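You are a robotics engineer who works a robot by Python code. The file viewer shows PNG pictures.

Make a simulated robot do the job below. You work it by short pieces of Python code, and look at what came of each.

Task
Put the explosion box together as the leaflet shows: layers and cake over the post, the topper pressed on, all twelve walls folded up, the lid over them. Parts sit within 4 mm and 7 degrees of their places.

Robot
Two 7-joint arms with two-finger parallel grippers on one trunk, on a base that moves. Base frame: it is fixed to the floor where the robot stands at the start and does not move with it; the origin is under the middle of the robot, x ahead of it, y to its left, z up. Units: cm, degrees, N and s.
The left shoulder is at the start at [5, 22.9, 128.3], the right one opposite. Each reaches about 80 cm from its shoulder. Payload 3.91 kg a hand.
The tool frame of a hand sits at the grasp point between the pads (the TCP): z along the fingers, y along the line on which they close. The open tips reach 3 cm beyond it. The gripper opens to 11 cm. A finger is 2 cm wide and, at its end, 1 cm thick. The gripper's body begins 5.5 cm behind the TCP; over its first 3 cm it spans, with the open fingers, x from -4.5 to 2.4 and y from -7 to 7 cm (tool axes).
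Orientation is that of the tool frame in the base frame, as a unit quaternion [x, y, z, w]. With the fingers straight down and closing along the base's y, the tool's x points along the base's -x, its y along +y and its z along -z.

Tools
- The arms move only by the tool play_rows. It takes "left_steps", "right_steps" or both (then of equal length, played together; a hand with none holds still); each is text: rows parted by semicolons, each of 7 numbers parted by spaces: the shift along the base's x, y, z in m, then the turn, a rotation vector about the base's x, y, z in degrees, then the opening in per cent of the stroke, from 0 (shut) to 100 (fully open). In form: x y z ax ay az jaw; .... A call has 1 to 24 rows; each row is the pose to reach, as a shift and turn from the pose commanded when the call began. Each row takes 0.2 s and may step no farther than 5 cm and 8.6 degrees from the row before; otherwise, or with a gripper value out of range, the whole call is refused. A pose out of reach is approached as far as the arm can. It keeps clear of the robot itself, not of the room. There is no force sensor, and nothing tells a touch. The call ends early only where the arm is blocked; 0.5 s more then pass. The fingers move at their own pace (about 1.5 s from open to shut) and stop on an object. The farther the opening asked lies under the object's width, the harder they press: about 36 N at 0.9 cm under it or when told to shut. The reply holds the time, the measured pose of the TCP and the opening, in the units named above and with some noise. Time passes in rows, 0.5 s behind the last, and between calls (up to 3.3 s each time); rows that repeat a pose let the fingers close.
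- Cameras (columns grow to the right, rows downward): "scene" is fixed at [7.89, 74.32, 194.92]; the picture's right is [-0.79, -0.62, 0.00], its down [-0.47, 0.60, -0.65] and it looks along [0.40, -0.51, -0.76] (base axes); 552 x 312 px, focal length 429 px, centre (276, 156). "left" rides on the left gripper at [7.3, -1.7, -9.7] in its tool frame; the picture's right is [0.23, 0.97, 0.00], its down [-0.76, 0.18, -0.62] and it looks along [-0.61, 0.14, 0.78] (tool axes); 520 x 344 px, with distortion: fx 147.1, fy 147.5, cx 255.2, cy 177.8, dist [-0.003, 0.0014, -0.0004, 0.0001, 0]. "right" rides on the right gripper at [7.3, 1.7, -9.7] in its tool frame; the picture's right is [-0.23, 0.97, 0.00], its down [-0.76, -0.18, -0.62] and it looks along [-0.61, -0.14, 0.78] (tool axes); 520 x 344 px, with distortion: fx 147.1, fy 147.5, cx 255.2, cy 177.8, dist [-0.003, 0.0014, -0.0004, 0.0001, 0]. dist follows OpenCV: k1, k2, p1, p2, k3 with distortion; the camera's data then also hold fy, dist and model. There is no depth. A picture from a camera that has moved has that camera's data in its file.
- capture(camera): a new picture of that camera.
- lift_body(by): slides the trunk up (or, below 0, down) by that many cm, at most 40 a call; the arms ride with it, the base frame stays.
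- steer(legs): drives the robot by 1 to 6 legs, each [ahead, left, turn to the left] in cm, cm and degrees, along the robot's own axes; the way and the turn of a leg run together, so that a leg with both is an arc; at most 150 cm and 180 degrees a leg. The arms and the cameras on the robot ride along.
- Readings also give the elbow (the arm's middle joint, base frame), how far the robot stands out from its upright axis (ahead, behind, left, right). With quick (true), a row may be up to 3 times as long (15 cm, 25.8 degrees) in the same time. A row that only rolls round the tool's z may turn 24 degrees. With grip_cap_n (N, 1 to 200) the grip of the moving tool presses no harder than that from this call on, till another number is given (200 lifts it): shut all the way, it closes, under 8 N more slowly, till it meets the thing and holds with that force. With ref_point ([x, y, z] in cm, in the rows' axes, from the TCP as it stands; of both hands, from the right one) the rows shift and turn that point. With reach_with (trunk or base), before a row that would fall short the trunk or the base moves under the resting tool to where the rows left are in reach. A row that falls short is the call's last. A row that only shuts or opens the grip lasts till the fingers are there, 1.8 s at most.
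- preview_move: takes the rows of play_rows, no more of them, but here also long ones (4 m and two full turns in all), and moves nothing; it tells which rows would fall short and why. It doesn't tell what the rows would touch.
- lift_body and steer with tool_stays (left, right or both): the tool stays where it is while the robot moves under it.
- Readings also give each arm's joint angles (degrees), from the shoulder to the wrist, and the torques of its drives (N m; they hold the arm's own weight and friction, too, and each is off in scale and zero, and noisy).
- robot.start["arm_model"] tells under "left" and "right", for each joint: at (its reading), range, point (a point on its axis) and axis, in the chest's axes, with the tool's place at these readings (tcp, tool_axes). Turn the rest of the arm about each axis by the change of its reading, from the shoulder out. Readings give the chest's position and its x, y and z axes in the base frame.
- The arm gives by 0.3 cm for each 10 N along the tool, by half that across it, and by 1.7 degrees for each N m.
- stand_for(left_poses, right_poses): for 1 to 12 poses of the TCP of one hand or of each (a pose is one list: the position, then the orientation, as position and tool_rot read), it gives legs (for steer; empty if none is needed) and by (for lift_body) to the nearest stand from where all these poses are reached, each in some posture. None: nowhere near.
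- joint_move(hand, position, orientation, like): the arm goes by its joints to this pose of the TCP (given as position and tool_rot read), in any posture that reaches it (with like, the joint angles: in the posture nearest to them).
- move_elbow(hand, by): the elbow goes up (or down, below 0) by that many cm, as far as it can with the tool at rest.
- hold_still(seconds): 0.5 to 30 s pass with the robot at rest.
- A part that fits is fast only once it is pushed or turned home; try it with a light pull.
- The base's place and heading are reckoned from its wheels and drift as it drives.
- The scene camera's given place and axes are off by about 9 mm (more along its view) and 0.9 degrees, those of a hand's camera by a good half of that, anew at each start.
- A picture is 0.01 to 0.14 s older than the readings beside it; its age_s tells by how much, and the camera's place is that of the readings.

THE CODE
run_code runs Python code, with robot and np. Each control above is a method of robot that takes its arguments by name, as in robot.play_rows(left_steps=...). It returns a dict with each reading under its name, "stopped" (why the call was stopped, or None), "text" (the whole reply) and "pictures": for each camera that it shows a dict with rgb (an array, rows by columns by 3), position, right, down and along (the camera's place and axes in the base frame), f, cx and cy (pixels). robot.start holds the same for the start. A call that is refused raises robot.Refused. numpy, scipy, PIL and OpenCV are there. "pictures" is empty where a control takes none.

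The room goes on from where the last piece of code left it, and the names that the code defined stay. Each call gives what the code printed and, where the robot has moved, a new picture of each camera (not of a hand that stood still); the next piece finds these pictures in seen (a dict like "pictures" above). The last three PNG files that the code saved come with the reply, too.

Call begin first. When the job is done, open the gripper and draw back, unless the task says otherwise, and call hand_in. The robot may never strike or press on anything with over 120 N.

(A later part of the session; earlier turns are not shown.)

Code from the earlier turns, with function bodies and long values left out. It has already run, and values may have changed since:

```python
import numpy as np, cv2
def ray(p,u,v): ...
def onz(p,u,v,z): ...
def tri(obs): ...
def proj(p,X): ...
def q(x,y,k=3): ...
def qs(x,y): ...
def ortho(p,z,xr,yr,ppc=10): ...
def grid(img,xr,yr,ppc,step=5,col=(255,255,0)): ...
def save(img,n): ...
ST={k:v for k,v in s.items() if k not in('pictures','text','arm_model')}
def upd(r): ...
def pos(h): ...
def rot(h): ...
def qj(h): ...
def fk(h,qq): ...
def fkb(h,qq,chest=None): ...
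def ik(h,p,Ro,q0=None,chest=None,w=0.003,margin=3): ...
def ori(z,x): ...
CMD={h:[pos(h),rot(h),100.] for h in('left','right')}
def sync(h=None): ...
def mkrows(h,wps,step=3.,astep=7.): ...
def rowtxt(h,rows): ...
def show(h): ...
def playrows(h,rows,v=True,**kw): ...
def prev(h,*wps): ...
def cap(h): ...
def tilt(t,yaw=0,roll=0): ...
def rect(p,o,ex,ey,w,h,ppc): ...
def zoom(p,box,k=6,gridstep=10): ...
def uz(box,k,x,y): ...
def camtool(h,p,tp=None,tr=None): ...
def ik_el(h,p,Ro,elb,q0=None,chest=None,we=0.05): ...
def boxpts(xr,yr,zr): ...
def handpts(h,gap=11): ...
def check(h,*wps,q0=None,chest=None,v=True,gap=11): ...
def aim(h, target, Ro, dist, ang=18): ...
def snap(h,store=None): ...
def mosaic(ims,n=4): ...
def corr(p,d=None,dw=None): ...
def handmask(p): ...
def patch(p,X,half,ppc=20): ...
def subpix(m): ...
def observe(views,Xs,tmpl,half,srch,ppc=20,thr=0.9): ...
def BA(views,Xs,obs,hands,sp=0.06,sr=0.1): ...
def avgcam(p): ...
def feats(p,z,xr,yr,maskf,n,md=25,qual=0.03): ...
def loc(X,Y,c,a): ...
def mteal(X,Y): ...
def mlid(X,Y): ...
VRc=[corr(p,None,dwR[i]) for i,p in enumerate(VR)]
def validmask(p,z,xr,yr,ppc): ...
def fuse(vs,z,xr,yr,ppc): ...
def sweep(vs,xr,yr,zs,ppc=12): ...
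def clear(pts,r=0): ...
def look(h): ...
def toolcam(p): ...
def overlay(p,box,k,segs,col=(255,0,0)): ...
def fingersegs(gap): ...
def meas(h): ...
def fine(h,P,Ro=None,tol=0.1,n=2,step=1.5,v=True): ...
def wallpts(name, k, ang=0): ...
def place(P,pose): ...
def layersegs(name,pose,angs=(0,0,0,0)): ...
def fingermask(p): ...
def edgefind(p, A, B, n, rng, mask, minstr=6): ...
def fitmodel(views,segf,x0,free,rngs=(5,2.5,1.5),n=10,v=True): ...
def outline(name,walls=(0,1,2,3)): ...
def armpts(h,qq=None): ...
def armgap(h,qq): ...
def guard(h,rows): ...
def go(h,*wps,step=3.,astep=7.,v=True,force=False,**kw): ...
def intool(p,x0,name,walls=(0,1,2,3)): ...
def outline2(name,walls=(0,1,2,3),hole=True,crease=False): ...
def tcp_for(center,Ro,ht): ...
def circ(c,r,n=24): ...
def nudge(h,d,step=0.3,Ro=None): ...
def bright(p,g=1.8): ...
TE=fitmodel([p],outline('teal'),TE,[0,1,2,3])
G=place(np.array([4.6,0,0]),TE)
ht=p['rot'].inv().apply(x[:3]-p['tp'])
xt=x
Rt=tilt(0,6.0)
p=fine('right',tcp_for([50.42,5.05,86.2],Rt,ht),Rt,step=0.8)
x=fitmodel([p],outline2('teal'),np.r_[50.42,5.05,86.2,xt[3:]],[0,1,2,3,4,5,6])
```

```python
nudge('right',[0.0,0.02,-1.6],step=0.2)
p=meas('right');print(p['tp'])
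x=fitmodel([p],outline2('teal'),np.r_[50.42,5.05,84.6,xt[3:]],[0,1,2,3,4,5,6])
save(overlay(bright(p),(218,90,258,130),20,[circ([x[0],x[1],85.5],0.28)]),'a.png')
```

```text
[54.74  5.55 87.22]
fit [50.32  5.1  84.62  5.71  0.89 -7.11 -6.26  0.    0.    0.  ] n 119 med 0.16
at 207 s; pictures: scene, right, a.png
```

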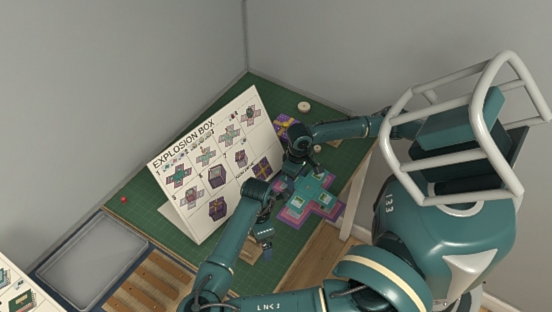

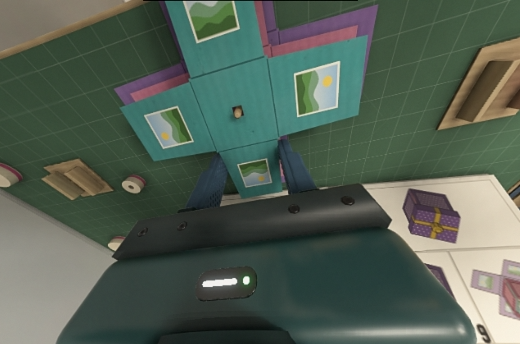

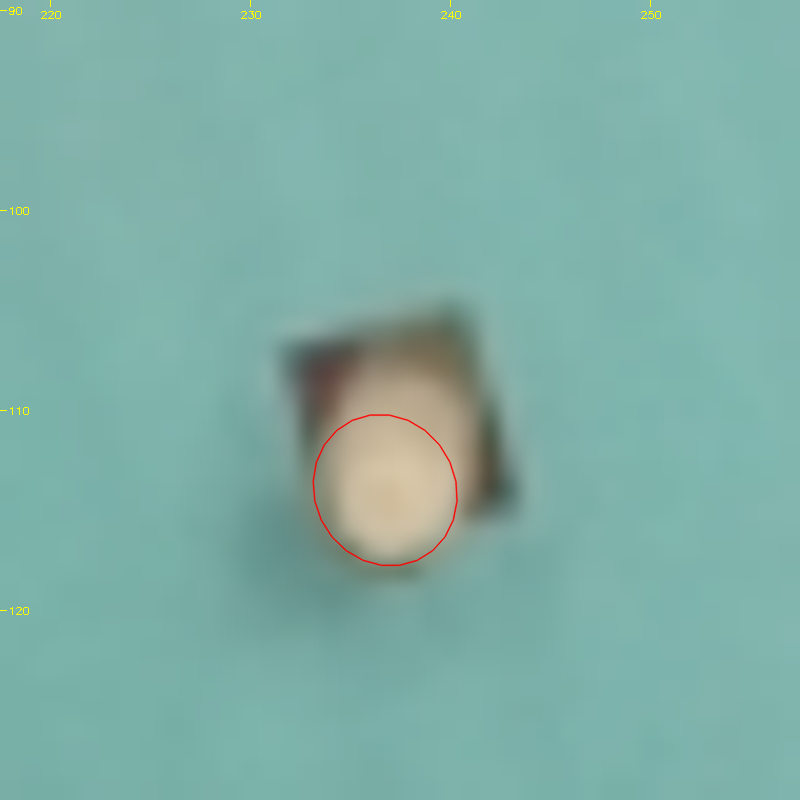

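```python
nudge('right',[0.03,0.0,-2.6],step=0.4)
p=meas('right');print(p['tp'])
nudge('right',[0,0,83.7-p['tp'][2]],step=0.25)
p=meas('right');print(p['tp'])
go('right',(None,None,62))
nudge('right',[0,0,7],step=1.5)
go('right',(None,None,100))
p=meas('right');VS=[p]
xr,yr=(36,65),(-9,20)
save(grid(ortho(bright(p,1.3),80.5,xr,yr,30),xr,yr,30),'a.png')
for nm,z in(('purple',80.2),('pink',80.4),('teal',80.6)): fitmodel([p],outline(nm),[50.4,5.05,z,5.85,0,0],[0,1,2,3],rngs=(3,2,1.5))
```

```text
[54.64  5.54 84.58]
[54.65  5.49 83.71]
right p [54.67  5.55 83.67] err [-0.24  0.04  0.07] rerr [-0.01  0.11 -0.04] gap 6.81 q [ 50.3  26.1 -66.2  89.6  54.9 -92.8  49.4] elb [36.45, -18.12, 102.8]
right p [54.68  5.6  90.58] err [-0.23  0.09 -0.02] rerr [-0.01  0.11 -0.04] gap 11.01 q [  55.2   26.9  -62.2   95.5   59.9 -101.7   52.3] elb [37.56, -18.52, 104.59]
fit [50.27  5.05 80.24  5.98  0.    0.  ] n 101 med 0.08
fit [50.29  5.02 80.32  5.76  0.    0.  ] n 105 med 0.08
fit [50.33  5.01 80.3   5.93  0.    0.  ] n 109 med 0.16
at 213 s; pictures: scene, right, a.png
```

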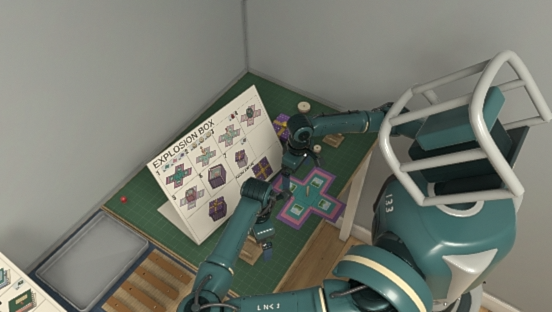

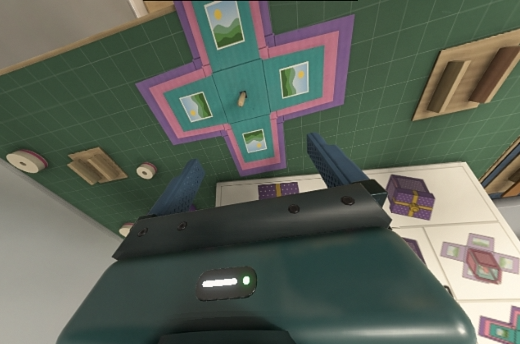

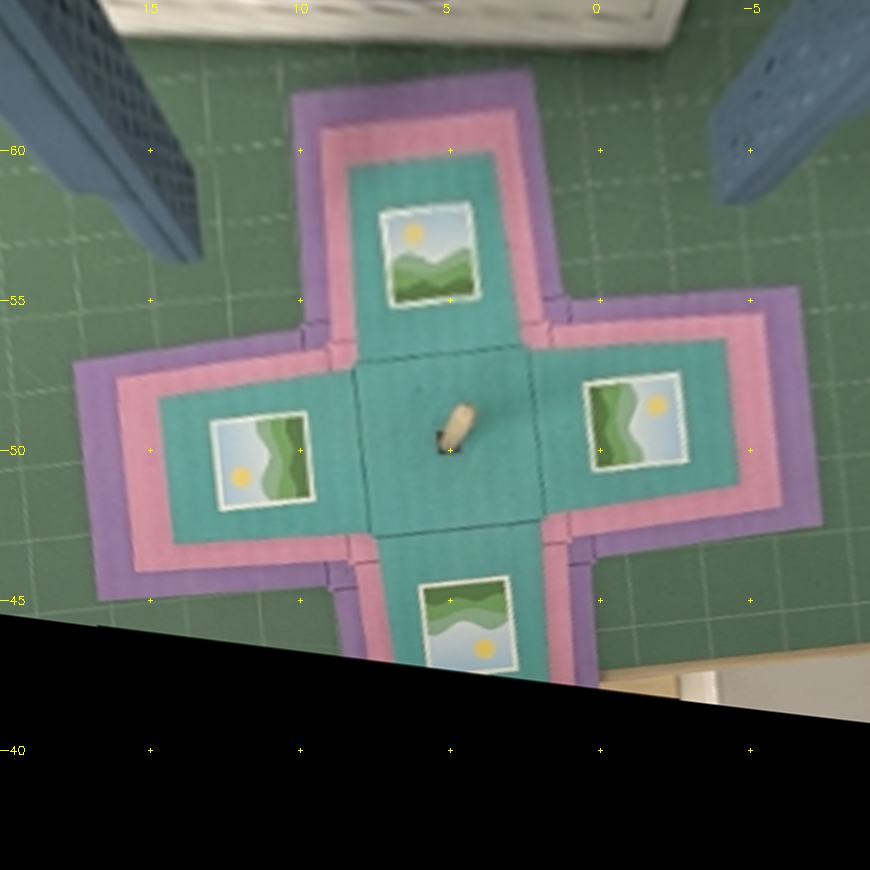

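```python
VC=[]
for wp in [([58,-14,90],tilt(0,-30)),([57,-21,90],tilt(15,-84)),([64,-20,90],tilt(20,-20))]:
    go('right',wp);VC.append(meas('right'))
xr,yr=(48,82),(-36,-6)
save(mosaic([grid(ortho(p,81.4,xr,yr,16),xr,yr,16) for p in VC],3),'a.png')
```

```text
right p [ 57.78 -13.95  89.85] err [-0.22  0.05 -0.15] rerr [-0.11  0.03 -0.02] gap 11.01 q [ 49.1  47.4 -50.4  89.6  63.4 -96.3  61.7] elb [31.3, -27.75, 106.56]
right p [ 56.75 -21.11  90.02] err [-0.25 -0.11  0.02] rerr [-0.06  0.04 -0.12] gap 11.01 q [  45.2   51.2  -47.3   92.    49.8 -101.3  111.9] elb [29.17, -29.31, 106.59]
right p [ 63.74 -19.93  90.03] err [-0.26  0.07  0.03] rerr [-0.06  0.03  0.47] gap 11.01 q [ 50.2  52.4 -53.9  87.1  52.2 -77.7  48.2] elb [30.13, -30.03, 108.05]
at 220 s; pictures: scene, right, a.png
```

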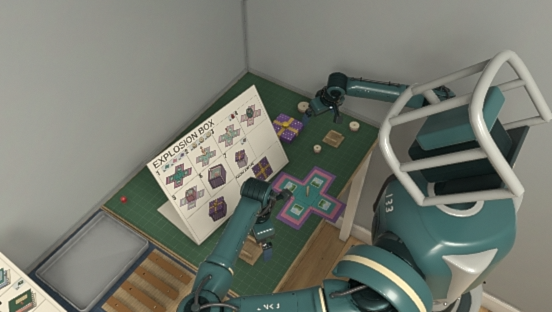

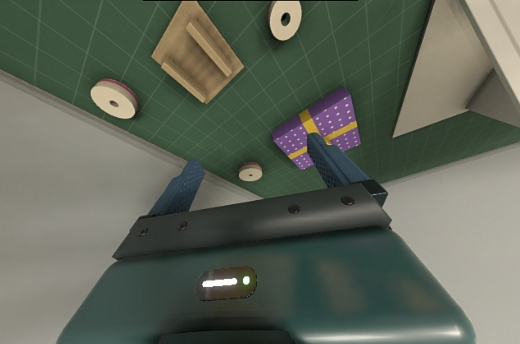

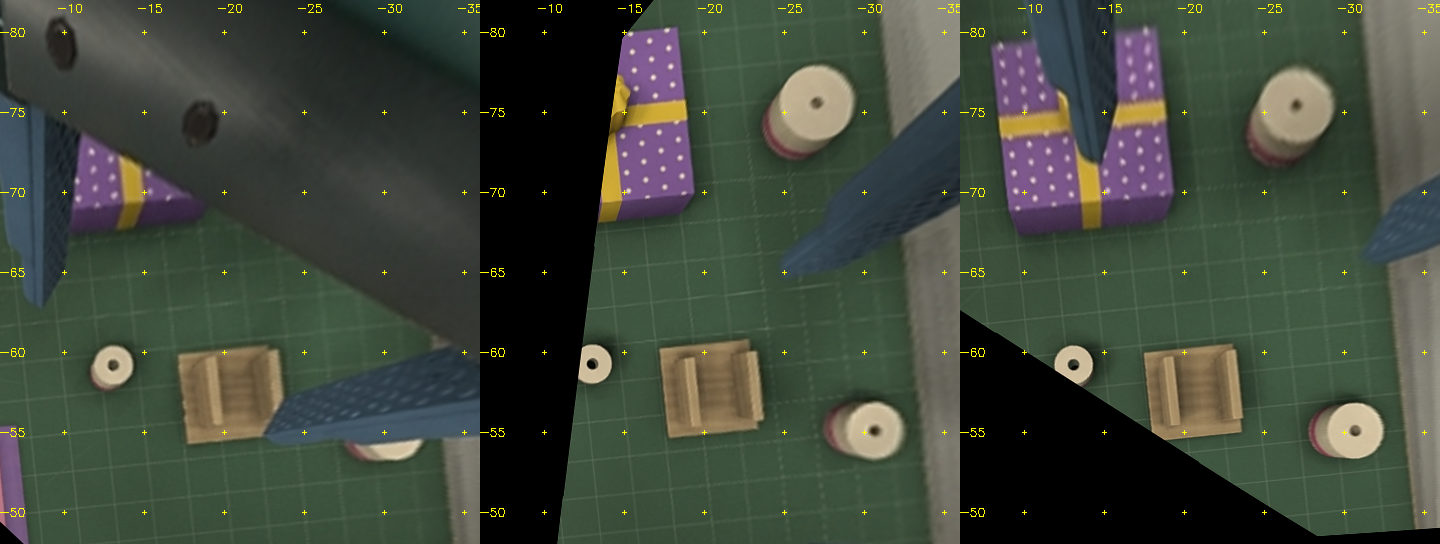

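```python
def ringsegs(x,hole=0.36,n=12):
    o=[]
    for r_,nn in((x[3],n),(hole,6)):
        if r_ is None: continue
        a=np.linspace(0,2*np.pi,nn+1);rr=r_/np.cos(np.pi/nn)**0.67
        P=np.array(x[:3])+rr*np.stack([np.cos(a),np.sin(a),0*a],1);o+=[(P[i],P[i+1]) for i in range(nn)]
    return o
def ringf(x): return ringsegs(x,None,24)
CK={}
for nm,x0,vs in(('s',[59.2,-13,81.4,1.2],VC),('m',[55.1,-30.6,81.4,1.75],VC[1:]+VS+VRc[:4]),('l',[75.5,-27,81.4,2.35],VC[1:])):
    CK[nm]=fitmodel(vs,ringf,x0,[0,1,2,3],rngs=(2,1.5,1.2),n=2)
go('right',([60,-17,91],tilt(15,-84)))
upd(robot.move_elbow(hand='right',by=-3));show('right')
r=upd(robot.steer(legs=[[9.5,1,0]]));print(r['stopped'],ST['robot x, y, heading'],ST['chest position'],ST['right_elbow']);sync()
Rc=tilt(15,-84)
Pc=np.array([75.5,-27,80.9])-2.3*Rc.apply([0,0,1])
check('right',(Pc+[0,0,6],Rc,65),(Pc,Rc));r=prev('right',(Pc+[0,0,6],Rc,65),(Pc,Rc))
```

```text
fit [ 59.3  -13.05  81.17   1.22] n 115 med 0.15
fit [ 55.1  -30.68  81.37   1.75] n 304 med 0.1
fit [ 76.07 -27.43  80.94   2.37] n 100 med 0.13
right p [ 59.67 -16.9   91.  ] err [-0.33  0.1   0.  ] rerr [0.03 0.   0.21] gap 11.01 q [  50.1   42.9  -49.    86.7   47.1 -104.5  112.6] elb [32.79, -26.2, 106.01]
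right p [ 59.66 -16.91  91.  ] err [-0.34  0.09  0.  ] rerr [0.1  0.09 0.2 ] gap 11.01 q [  43.4   37.3  -36.2   86.8   37.3 -109.9  106.5] elb [32.47, -24.1, 102.84]
None [17.61, 17.52, 0.8] [17.91, 17.5, 120.09] [41.93, -23.1, 103.02]
check right hand(leaf,rwall,bwall,table) [ 1.96  5.42 24.17 -0.03] arm [ 5.04  7.79 25.71 15.98] ikerr 0.0 q [ 51.  33. -39.  48.  34. -86.  87.] elb [ 45. -21. 105.]
every row is in reach
at 225 s; pictures: scene, right, left
```

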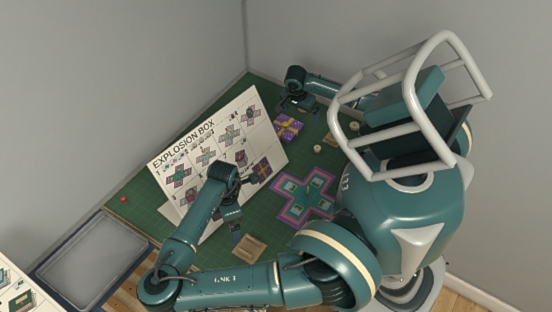

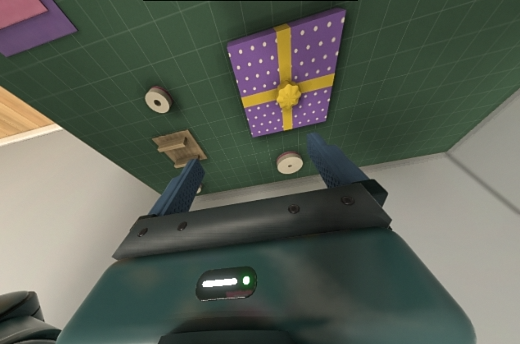

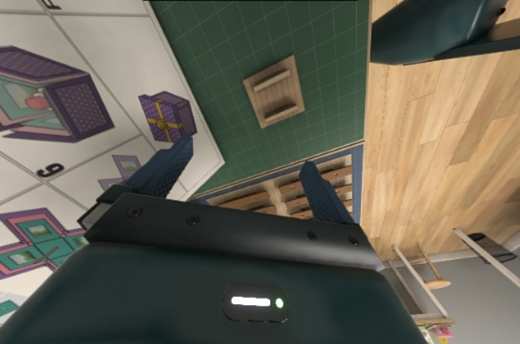

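```python
Rc=tilt(8,-84);zc=Rc.apply([0,0,1])
go('right',(None,None,62))
V2=[meas('right')]
p=fine('right',np.array([75.5,-27,80.9])-2.3*zc+[0,0,4],Rc,step=2);V2.append(p)
x=fitmodel(V2,ringf,[75.5,-27,81.35,2.37],[0,1,2,3],rngs=(3,1.5,1.2),n=2)
x=fitmodel([p],ringf,[75.5,-27,81.35,2.37],[0,1,3],rngs=(3,1.5,1.2),n=2)
save(overlay(p,(190,90,310,200),8,[circ(x[:3],x[3]),circ(x[:3],0.36),circ([x[0],x[1],80],x[3])]),'a.png')
```

```text
GUARD right (0, array([ 0.4, 16.6, 28.8,  7.8]), array([ 3.2,  7.8, 30.9, 15.5]), 0.0, np.float64(29.0)) (0, array([ 0.4, 16.6, 28.8,  7.8]), array([ 3.2,  7.8, 30.9, 15.5]), 0.0, np.float64(29.0))
Traceback (most recent call last):
  File "code59", line 3, in <module>
    go('right',(None,None,62))
    ~~^^^^^^^^^^^^^^^^^^^^^^^^
  File "code46", line 26, in go
    if bad: print('GUARD',h,bad[0],bad[-1]);raise RuntimeError('guard')
                                            ^^^^^^^^^^^^^^^^^^^^^^^^^^^
RuntimeError: guard
at 225 s; pictures: none, as the robot has not moved
```

```python
V2=[meas('right')];print(V2[0]['tp'])
go('right',(CMD['right'][0]+[0,-3,0],None,62),force=True)
p=fine('right',np.array([75.5,-27,80.9])-2.3*zc+[0,0,4],Rc,step=2);V2.append(p)
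x=fitmodel(V2,ringf,[75.5,-27,81.35,2.37],[0,1,2,3],rngs=(3,1.5,1.2),n=2)
x=fitmodel([p],ringf,[75.5,-27,81.35,2.37],[0,1,3],rngs=(3,1.5,1.2),n=2)
save(overlay(p,(190,90,310,200),8,[circ(x[:3],x[3]),circ(x[:3],0.36),circ([x[0],x[1],80],x[3])]),'a.png')
```

```text
[ 69.21 -15.78  91.06]
right p [ 69.16 -18.68  90.97] err [-0.01  0.07 -0.03] rerr [0.07 0.11 0.15] gap 8.98 q [  42.8   40.1  -34.8   85.3   38.2 -107.9  103.2] elb [41.06, -24.49, 103.22]
right at [ 75.51 -26.66  87.19] err [0.04 0.02 0.01] rerr [ 0.13 -0.16 -0.22] gap 6.84 elb [44.89, -21.95, 106.13]
fit [ 75.49 -27.08  81.33   2.31] n 99 med 0.07
fit [ 75.5  -27.07  81.35   2.31] n 51 med 0.05
at 229 s; pictures: scene, right, a.png
```

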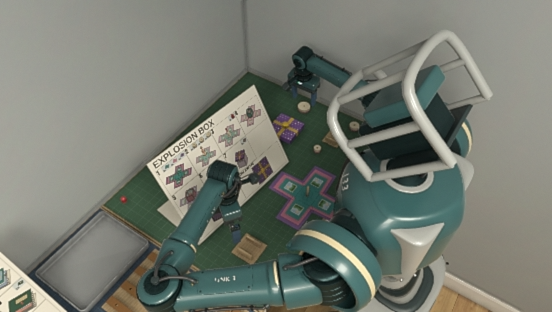

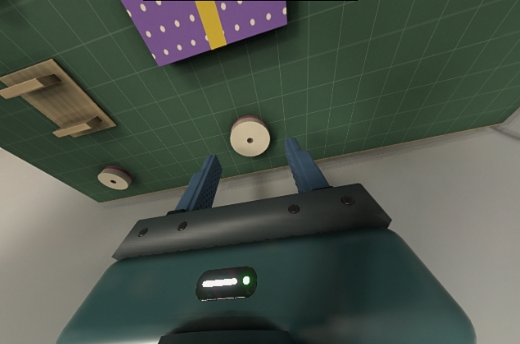

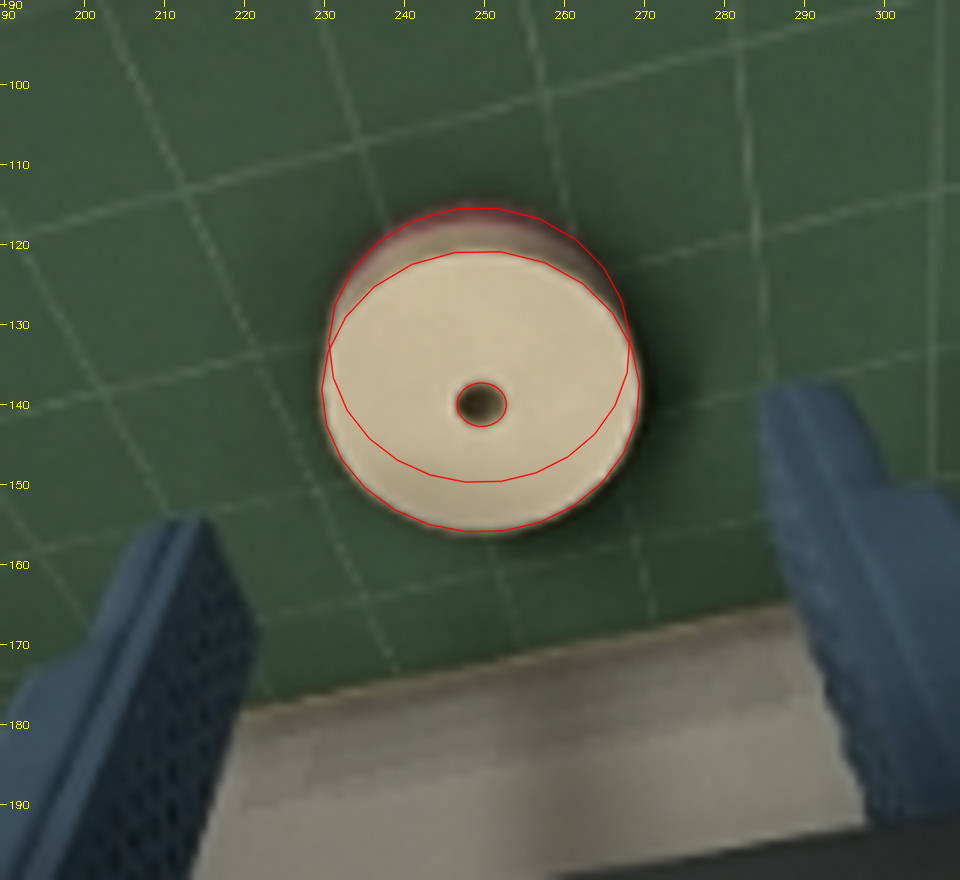

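```python
Pc=np.array([75.5,-27.07,80.9])-2.55*zc
p=fine('right',Pc,Rc,step=0.8)
go('right',(None,None,0),grip_cap_n=10)
p=meas('right')
x=fitmodel([p],ringf,[75.5,-27.07,81.33,2.31],[0,1],rngs=(3,1.5,1.2),n=2)
ht=p['rot'].inv().apply(x[:3]-p['tp']);print('top centre in tool',ht)
nudge('right',[0,0,7],step=1.5)
go('right',([68,-21,91],None))
r=upd(robot.steer(legs=[[-9.5,-1,0]]));print(r['stopped'],ST['robot x, y, heading'],ST['chest position'],ST['right_elbow']);sync()
p=meas('right');tc=toolcam(p)
def intoolcirc(ht,Rt,r): return ht+Rt.inv().apply(circ([0,0,0],r))
save(overlay(tc,(200,100,300,200),9,[intoolcirc(ht,Rc,2.31),intoolcirc(ht,Rc,0.36)]),'a.png')
```

```text
right at [ 75.46 -26.64  83.42] err [-0.    0.07 -0.  ] rerr [ 0.21 -0.06 -0.06] gap 6.84 elb [45.05, -20.96, 104.92]
right p [ 75.54 -26.6   83.42] err [ 0.08  0.12 -0.01] rerr [ 0.21 -0.06 -0.06] gap 4.2 q [ 52.1  32.7 -33.9  43.9  38.  -86.   81.4] elb [45.05, -20.96, 104.92]
fit [ 75.52 -27.13  81.33   2.31] n 28 med 0.04
top centre in tool [-0.19  0.    2.15]
right p [ 67.97 -20.92  91.08] err [-0.03  0.08  0.08] rerr [-0.03 -0.17 -0.22] gap 4.21 q [  39.3   43.5  -28.5   85.6   44.7 -106.2  100.1] elb [39.05, -25.91, 103.59]
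None [8.93, 16.3, 0.4] [8.7, 16.38, 120.12] [29.79, -27.02, 103.7]
at 237 s; pictures: scene, right, left, a.png
```

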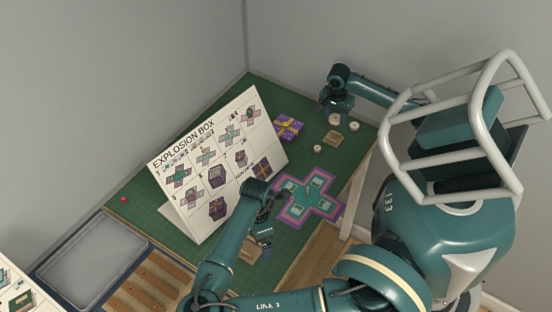

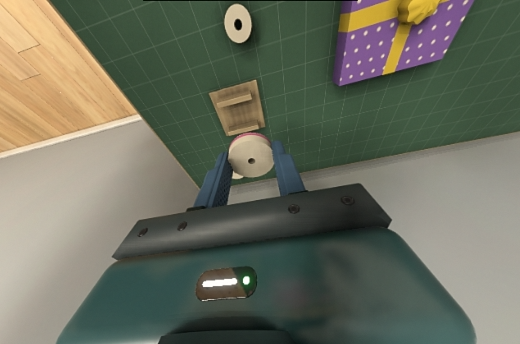

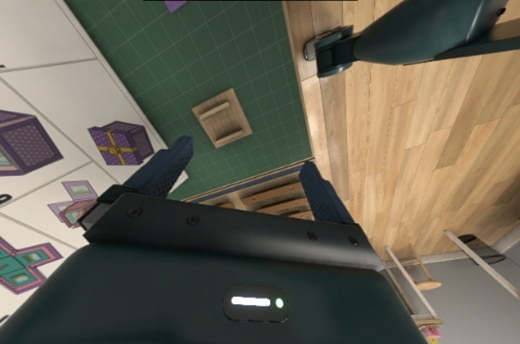

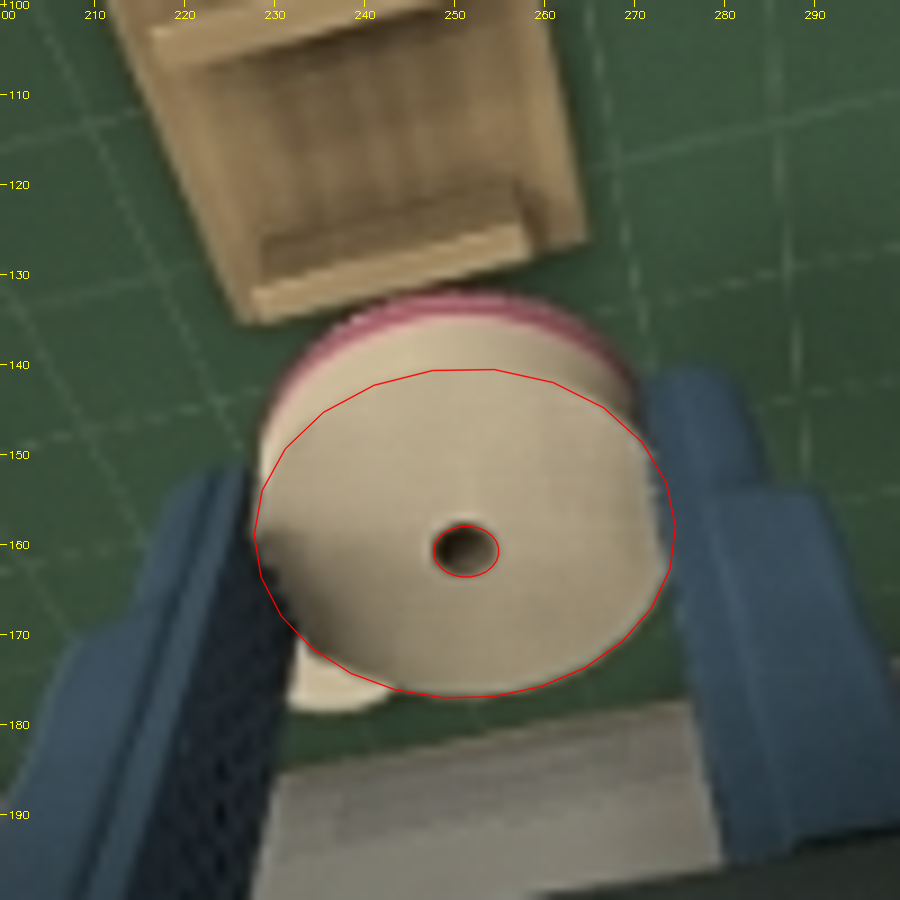

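```python
PU=np.array([50.35,5.05,80.24,5.9,0,0])
def align_report(h,ht,Ro,H,rad,fn='a.png',box=(200,90,300,200)):
    global PU
    p=meas(h)
    x=fitmodel([p],outline('purple'),PU,[0,1,2,3],rngs=(3,2,1.2),v=False)
    top=p['tp']+p['rot'].apply(ht);bot=top-[0,0,H]
    d=x[:2]-top[:2];print('purple',x[:4],'part top',top,'need shift',d,'bottom above base top',round(bot[2]-x[2],2))
    save(overlay(bright(p,1.3),box,9,[circ(top,rad),circ(top,0.36),circ([x[0],x[1],80.45+x[2]-80.24],0.28),circ([x[0],x[1],83],0.28)]),fn)
    return d,bot[2]-x[2],p
go('right',(tcp_for([54,-8,89],Rc,ht),Rc),(tcp_for([50.35,5.05,89],Rc,ht),Rc),step=2)
p=fine('right',tcp_for([50.35,5.05,87.3],Rc,ht),Rc,step=0.8)
d,hz,p=align_report('right',ht,Rc,1.33,2.31)
```

```text
right p [50.29  5.4  91.06] err [-0.01 -0.13 -0.04] rerr [ 0.05 -0.08 -0.22] gap 4.21 q [  54.9   27.2  -67.   104.9   57.1 -108.8  151.9] elb [37.78, -18.96, 104.82]
right at [50.3   5.45 89.31] err [ 0.01 -0.08 -0.09] rerr [ 0.05 -0.07 -0.06] gap 4.21 elb [37.37, -18.88, 103.7]
purple [50.24  5.02 80.28  5.96] part top [50.36  4.97 87.21] need shift [-0.12  0.05] bottom above base top 5.6
at 242 s; pictures: scene, right, a.png
```

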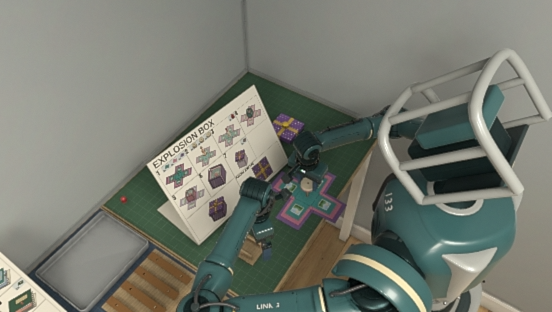

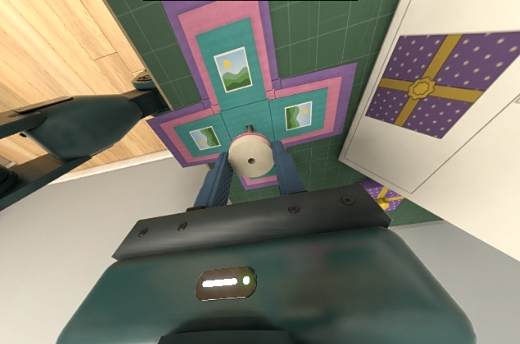

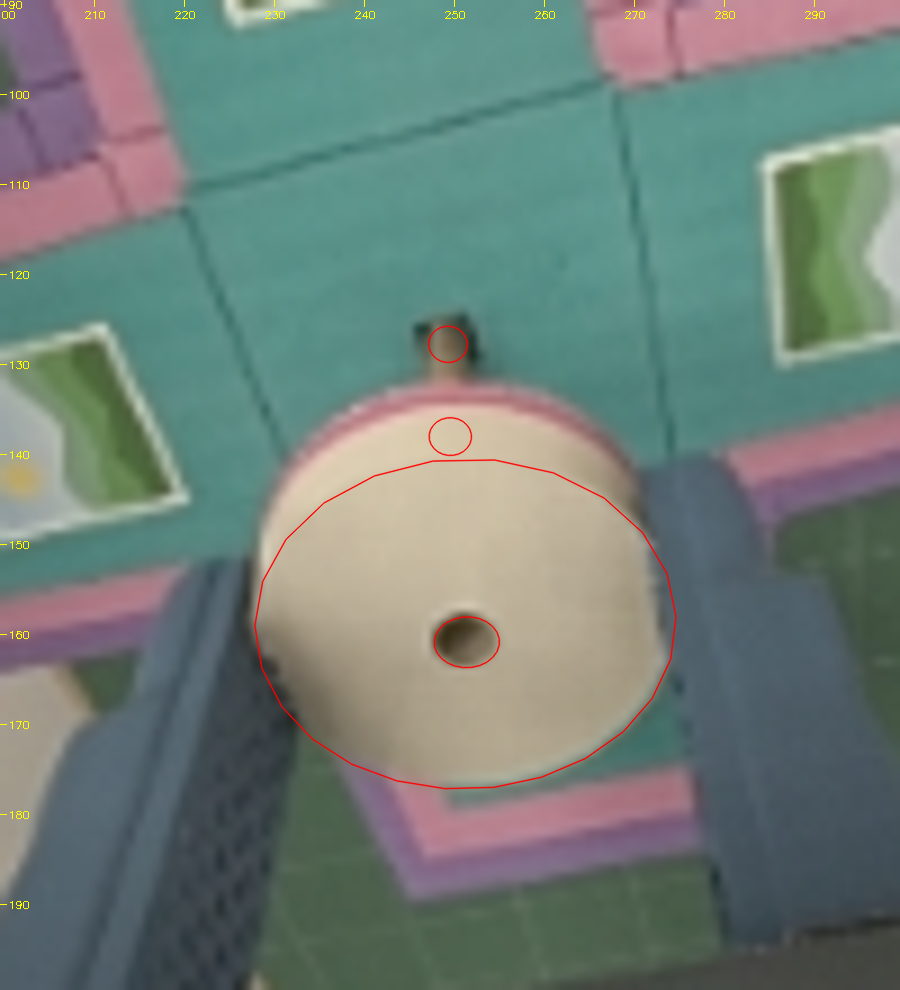

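```python
for i in range(3):
    nudge('right',[d[0],d[1],0]);d,hz,p=align_report('right',ht,Rc,1.33,2.31)
    if np.abs(d).max()<0.04: break
nudge('right',[0,0,-1.0],step=0.12)
d,hz,p=align_report('right',ht,Rc,1.33,2.31)
```

```text
purple [50.23  5.05 80.23  5.91] part top [50.28  5.02 87.15] need shift [-0.04  0.03] bottom above base top 5.59
purple [50.29  4.98 80.21  5.87] part top [50.33  5.13 87.21] need shift [-0.04 -0.14] bottom above base top 5.67
purple [50.28  5.05 80.25  5.89] part top [50.29  5.05 87.26] need shift [-0.01 -0.01] bottom above base top 5.68
purple [50.28  4.97 80.16  5.89] part top [50.26  4.83 86.16] need shift [0.02 0.14] bottom above base top 4.66
at 245 s; pictures: scene, right, a.png
```

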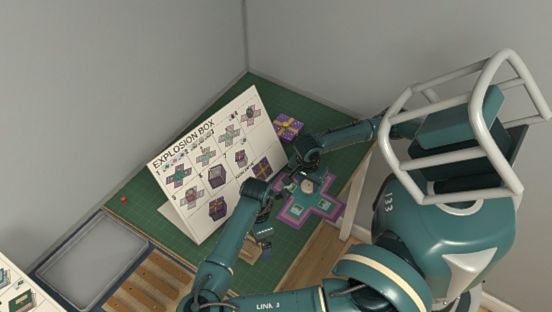

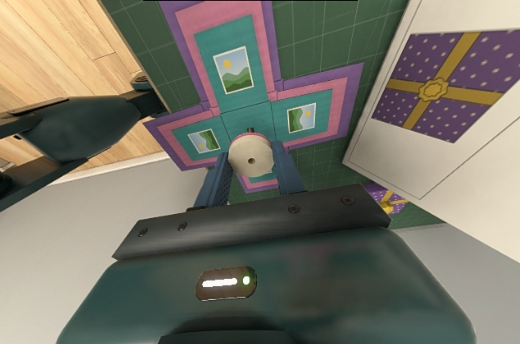

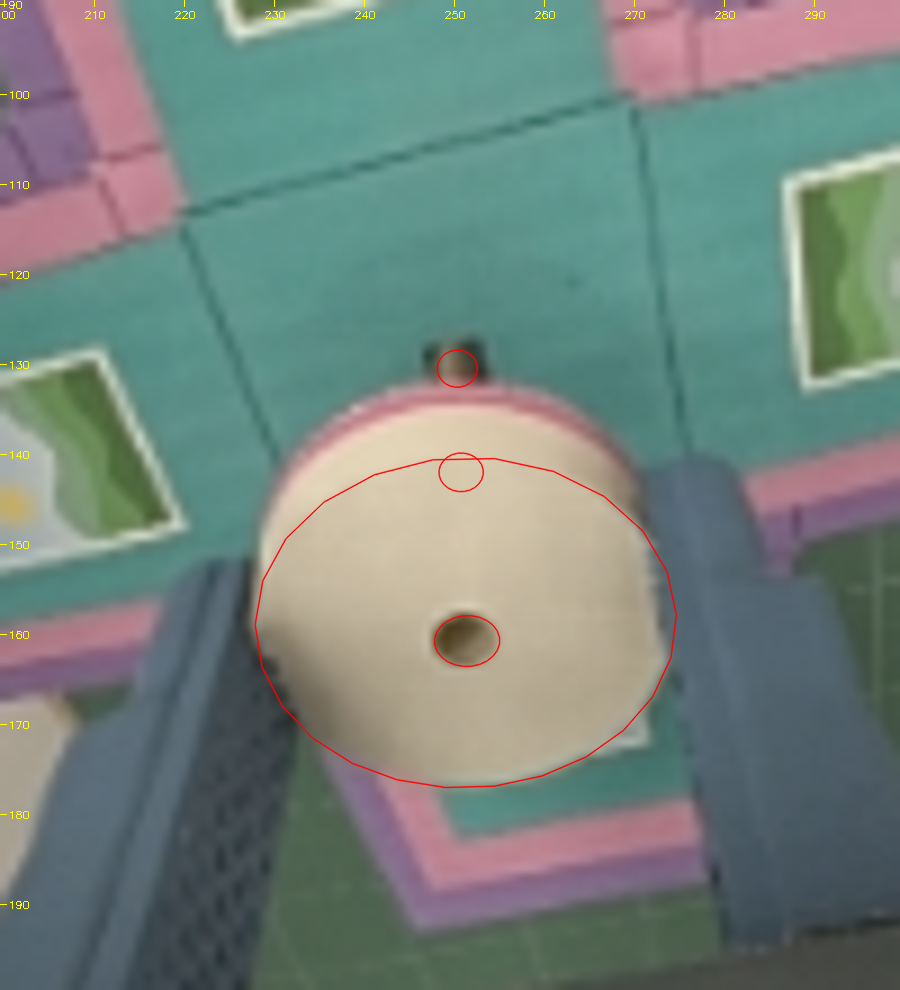

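```python
nudge('right',[0.0,0.08,-2.0],step=0.3)
d,hz,p=align_report('right',ht,Rc,1.33,2.31,fn='b.png')
nudge('right',[d[0]*0.6,d[1]*0.6,0.5-hz],step=0.3)
d,hz,p=align_report('right',ht,Rc,1.33,2.31)
go('right',(None,None,55))
nudge('right',[0,0,8],step=1.5)
p=meas('right')
x=fitmodel([p],ringf,[50.3,5.0,81.8,2.31],[0,1,2],rngs=(3,1.5,1.2),n=2)
save(zoom(p,(190,70,310,190),8),'c.png')
```

```text
purple [50.21  5.04 80.21  5.97] part top [50.18  4.96 84.28] need shift [0.03 0.08] bottom above base top 2.74
purple [50.22  5.11 80.24  5.99] part top [50.26  4.98 82.14] need shift [-0.04  0.12] bottom above base top 0.57
right p [50.15  5.47 84.2 ] err [ 0.04 -0.13  0.04] rerr [ 0.05 -0.08 -0.22] gap 6.01 q [  49.2   26.7  -70.6   99.3   50.3 -100.7  149.2] elb [36.12, -18.65, 102.15]
fit [50.27  5.02 81.66  2.31] n 49 med 0.04
at 251 s; pictures: scene, right, b.png, a.png, c.png
```

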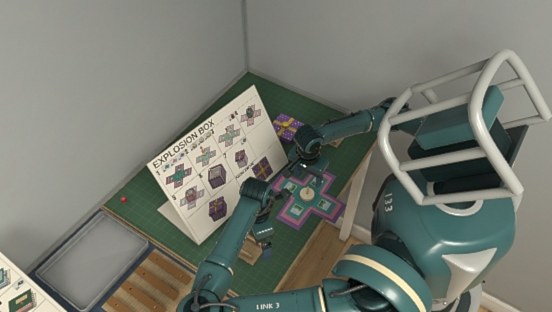

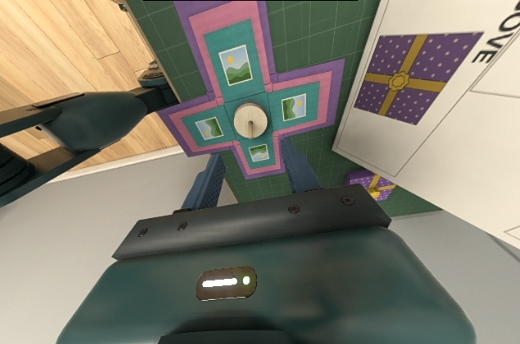

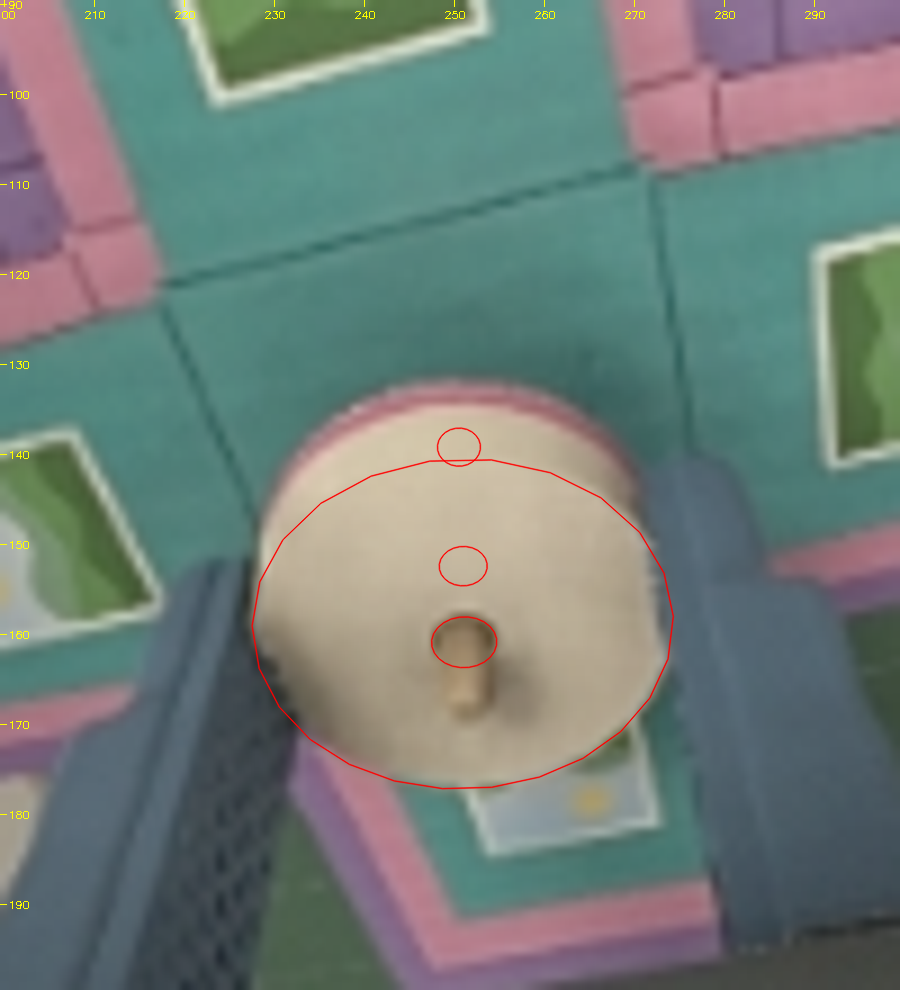

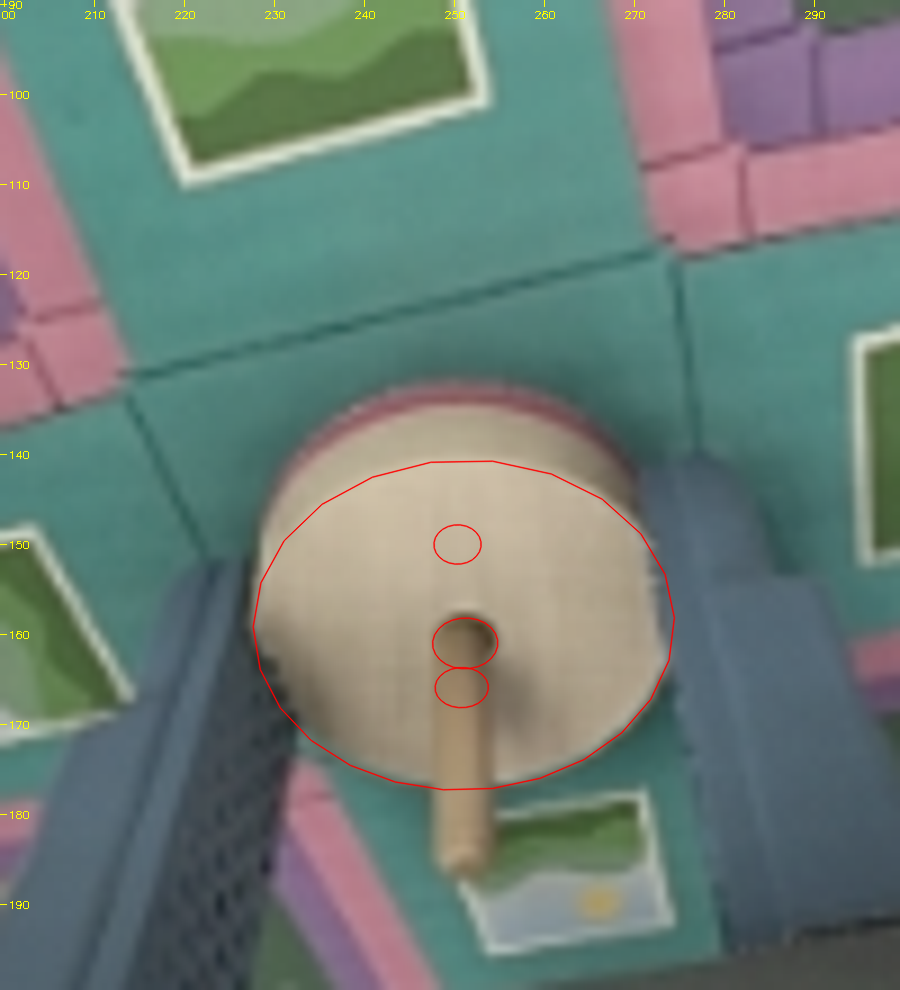

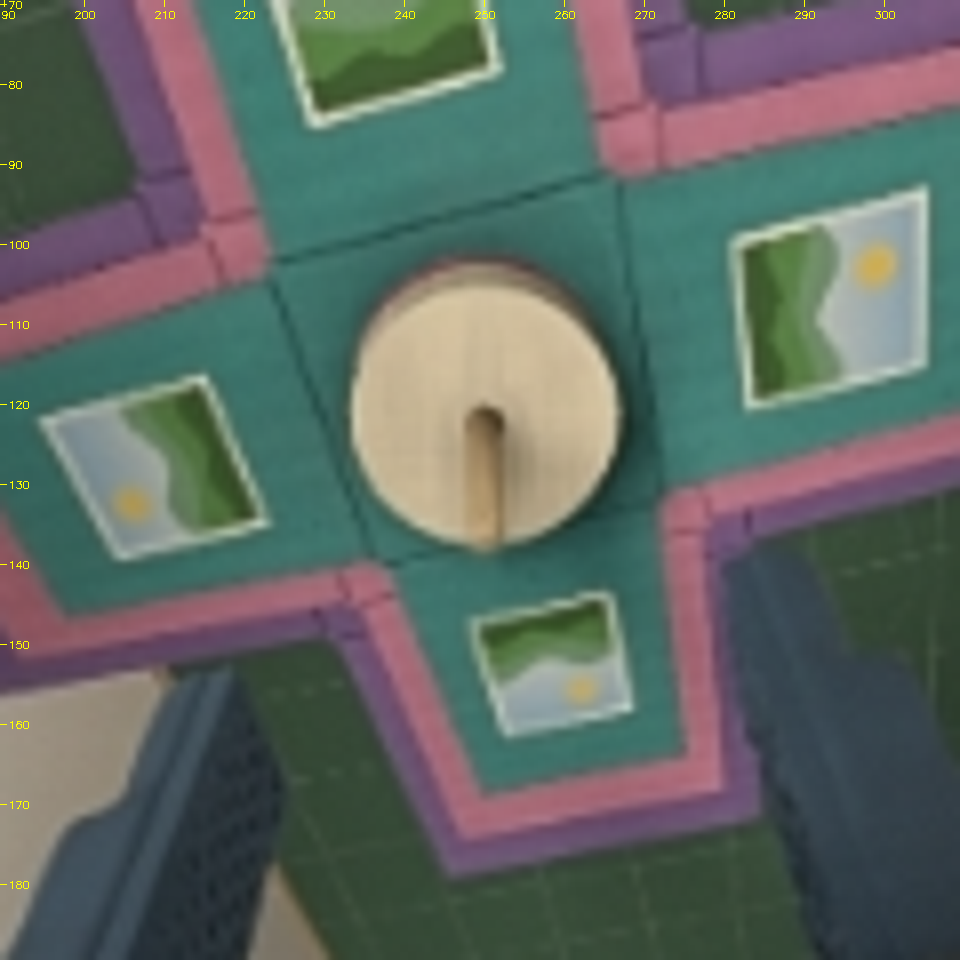

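```python
Rc=tilt(14,-84);zc=Rc.apply([0,0,1])
go('right',([56,-15,91],Rc,52))
print(ST['right_elbow'])
if ST['right_elbow'][1]<-25: upd(robot.move_elbow(hand='right',by=-3));show('right')
Pc=np.array([55.0,-30.7,80.9])-2.45*zc
check('right',(Pc+[0,0,4],Rc),(Pc,Rc))
p=fine('right',Pc+[0,0,4],Rc,step=2)
x=fitmodel([p],ringf,[55,-30.7,81.33,1.75],[0,1,3],rngs=(3,1.5,1.2),n=2);xm=x
save(overlay(p,(190,90,310,200),8,[circ(x[:3],x[3]),circ(x[:3],0.36),circ([x[0],x[1],80],x[3])]),'a.png')
```

```text
right p [ 56.34 -14.83  91.01] err [0.34 0.17 0.01] rerr [-0.07  0.    0.04] gap 5.72 q [ 58.4  50.9 -66.4  96.9  59.2 -98.6 125.4] elb [32.49, -29.4, 109.73]
[32.49, -29.4, 109.73]
right p [ 56.3  -14.83  91.02] err [0.3  0.17 0.02] rerr [-0.07  0.    0.04] gap 5.72 q [  52.1   48.8  -57.4   97.    54.7 -102.7  122.9] elb [32.04, -28.33, 107.6]
check right hand(leaf,rwall,bwall,table) [10.68  3.68 43.01  0.12] arm [14.24 -0.16 44.54 16.21] ikerr 0.0 q [ 42.  61. -57.  83.  56. -81. 105.] elb [ 26. -33. 109.]
GUARD right (2, array([10.7, 13. , 43.3,  6.5]), array([14.6,  1.1, 44.9, 21.4]), 0.0, np.float64(31.2)) (7, array([13.8,  3.7, 44.9,  4.1]), array([17. , -1. , 46.5, 20.2]), 0.0, np.float64(40.4))
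Traceback (most recent call last):
  File "code65", line 8, in <module>
    p=fine('right',Pc+[0,0,4],Rc,step=2)
  File "code37", line 8, in fine
    go(h,(P,Ro),step=step,v=False)
    ~~^^^^^^^^^^^^^^^^^^^^^^^^^^^^
  File "code46", line 26, in go
    if bad: print('GUARD',h,bad[0],bad[-1]);raise RuntimeError('guard')
                                            ^^^^^^^^^^^^^^^^^^^^^^^^^^^
RuntimeError: guard
at 254 s; pictures: scene, right
```

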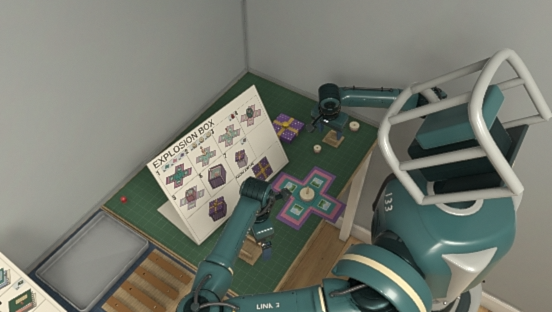

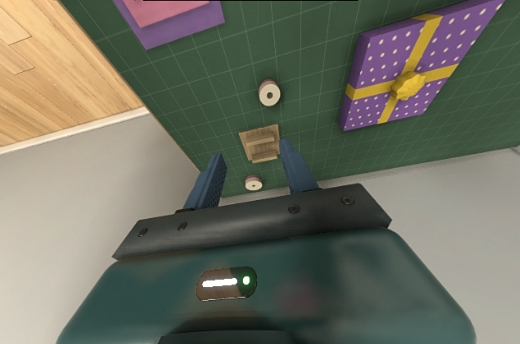

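```python
go('right',([55,-20,91],Rc),force=True) if False else None
upd(robot.move_elbow(hand='right',by=-3));show('right')
r=upd(robot.steer(legs=[[0,6,0]],tool_stays='right'));print(r['stopped'],ST['robot x, y, heading'],ST['chest position'],ST['right_elbow']);sync()
check('right',(Pc+[0,0,4],Rc),(Pc,Rc))
p=fine('right',Pc+[0,0,4],Rc,step=2)
x=fitmodel([p],ringf,[55,-30.7,81.33,1.75],[0,1,3],rngs=(4,2,1.2),n=2);xm=x
save(overlay(p,(190,90,310,200),8,[circ(x[:3],x[3]),circ(x[:3],0.36),circ([x[0],x[1],80],x[3])]),'a.png')
```

```text
right p [ 56.41 -14.91  91.12] err [0.41 0.09 0.12] rerr [-0.07  0.    0.04] gap 5.72 q [  45.8   45.4  -47.8   97.    49.  -107.1  119.3] elb [31.36, -27.33, 105.29]
None [8.36, 22.17, 0.7] [8.65, 22.25, 120.32] [28.94, -24.02, 106.84]
check right hand(leaf,rwall,bwall,table) [10.54  3.68 42.76  0.12] arm [14.16  5.84 44.28 16.21] ikerr 0.0 q [ 36.  60. -43.  74.  53. -80.  92.] elb [ 25. -27. 108.]
right at [ 54.85 -30.15  87.38] err [-0.09 -0.04  0.1 ] rerr [-0.08 -0.01 -0.03] gap 5.72 elb [24.6, -27.53, 108.76]
fit [ 55.02 -30.79  81.33   1.76] n 50 med 0.05
at 261 s; pictures: scene, right, left, a.png
```

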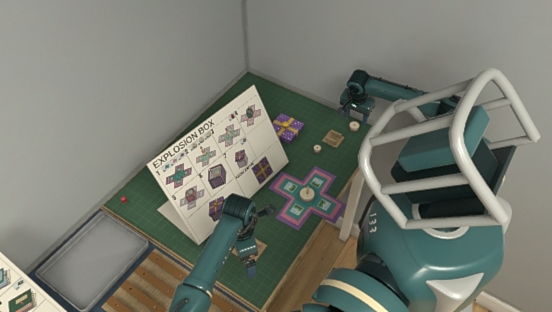

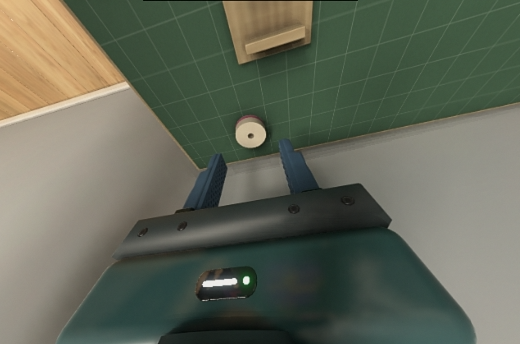

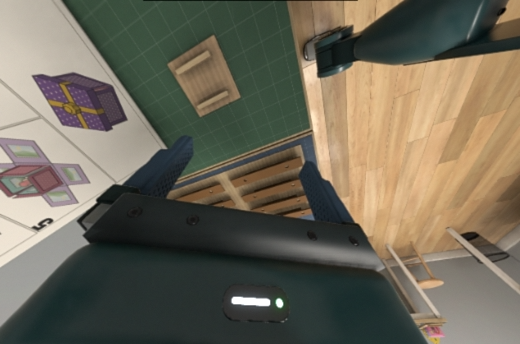

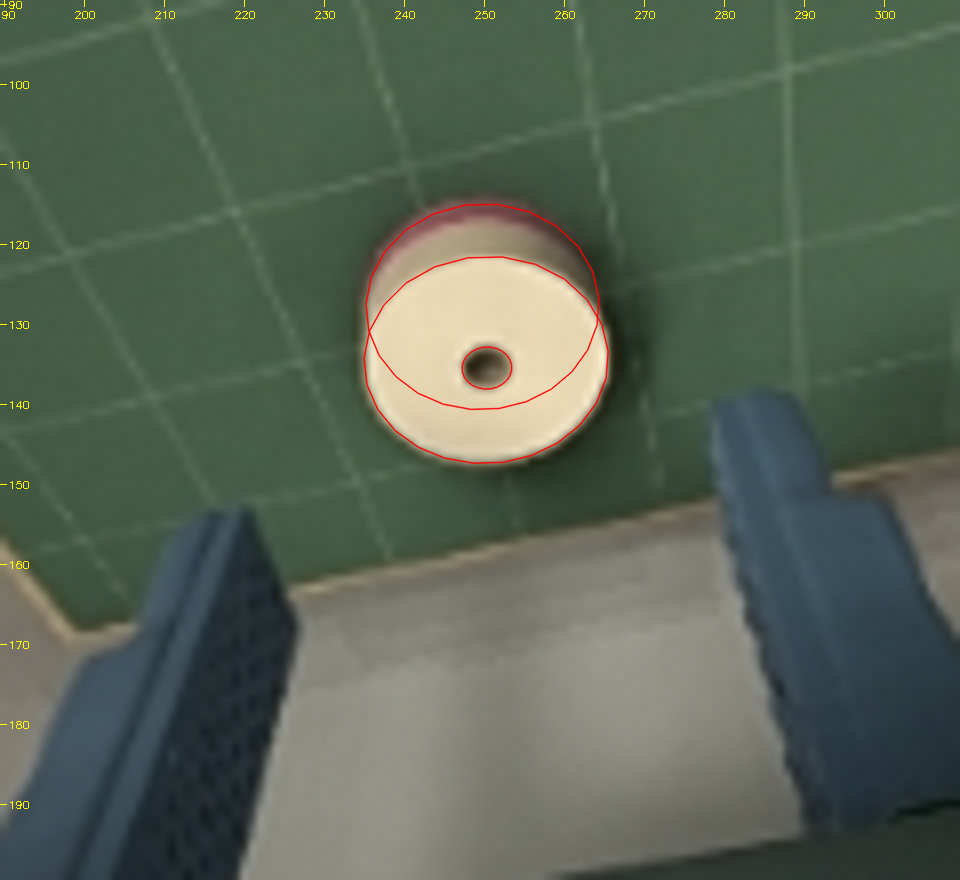

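```python
Pc=np.array([xm[0],xm[1],80.9])-2.64*zc
p=fine('right',Pc,Rc,step=0.8)
go('right',(None,None,0),grip_cap_n=10)
p=meas('right')
x=fitmodel([p],ringf,[xm[0],xm[1],81.35,1.76],[0,1],rngs=(3,1.5,1.2),n=2)
x2=fitmodel([p],ringf,[xm[0],xm[1],81.35,1.76],[0,1,2],rngs=(3,1.5,1.2),n=2)
ht=p['rot'].inv().apply(x[:3]-p['tp']);print('top centre in tool',ht,p['rot'].inv().apply(x2[:3]-p['tp']))
nudge('right',[0,0,7],step=1.5)
go('right',(tcp_for([54,-8,89],Rc,ht),Rc),(tcp_for([50.3,5.05,89],Rc,ht),Rc),step=2)
p=fine('right',tcp_for([50.3,5.05,87.3],Rc,ht),Rc,step=0.8)
d,hz,p=align_report('right',ht,Rc,1.35,1.76)
```

```text
right at [ 54.95 -30.16  83.38] err [ 0.   -0.01 -0.08] rerr [-0.08 -0.01 -0.03] gap 5.72 elb [24.64, -26.67, 106.88]
right p [ 54.87 -30.12  83.34] err [-0.08  0.03 -0.12] rerr [-0.08 -0.01 -0.03] gap 3.32 q [ 34.4  59.7 -41.2  74.3  52.5 -81.2  91.8] elb [24.64, -26.67, 106.88]
fit [ 55.03 -30.96  81.35   1.76] n 27 med 0.05
fit [ 55.03 -30.92  81.4    1.76] n 28 med 0.03
top centre in tool [-0.27  0.01  2.16] [-0.24  0.02  2.1 ]
right p [50.54  6.08 90.94] err [ 0.33  0.25 -0.09] rerr [-0.23 -0.01  0.04] gap 3.32 q [  56.7   33.9  -69.7  107.4   56.8 -110.3  149.5] elb [36.77, -16.06, 106.07]
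right at [50.18  5.77 89.3 ] err [-0.02 -0.06 -0.03] rerr [-0.15 -0.08  0.05] gap 3.32 elb [36.14, -16.37, 106.02]
purple [50.23  4.99 80.24  5.95] part top [50.28  4.98 87.28] need shift [-0.05  0.01] bottom above base top 5.68
at 272 s; pictures: scene, right, a.png
```

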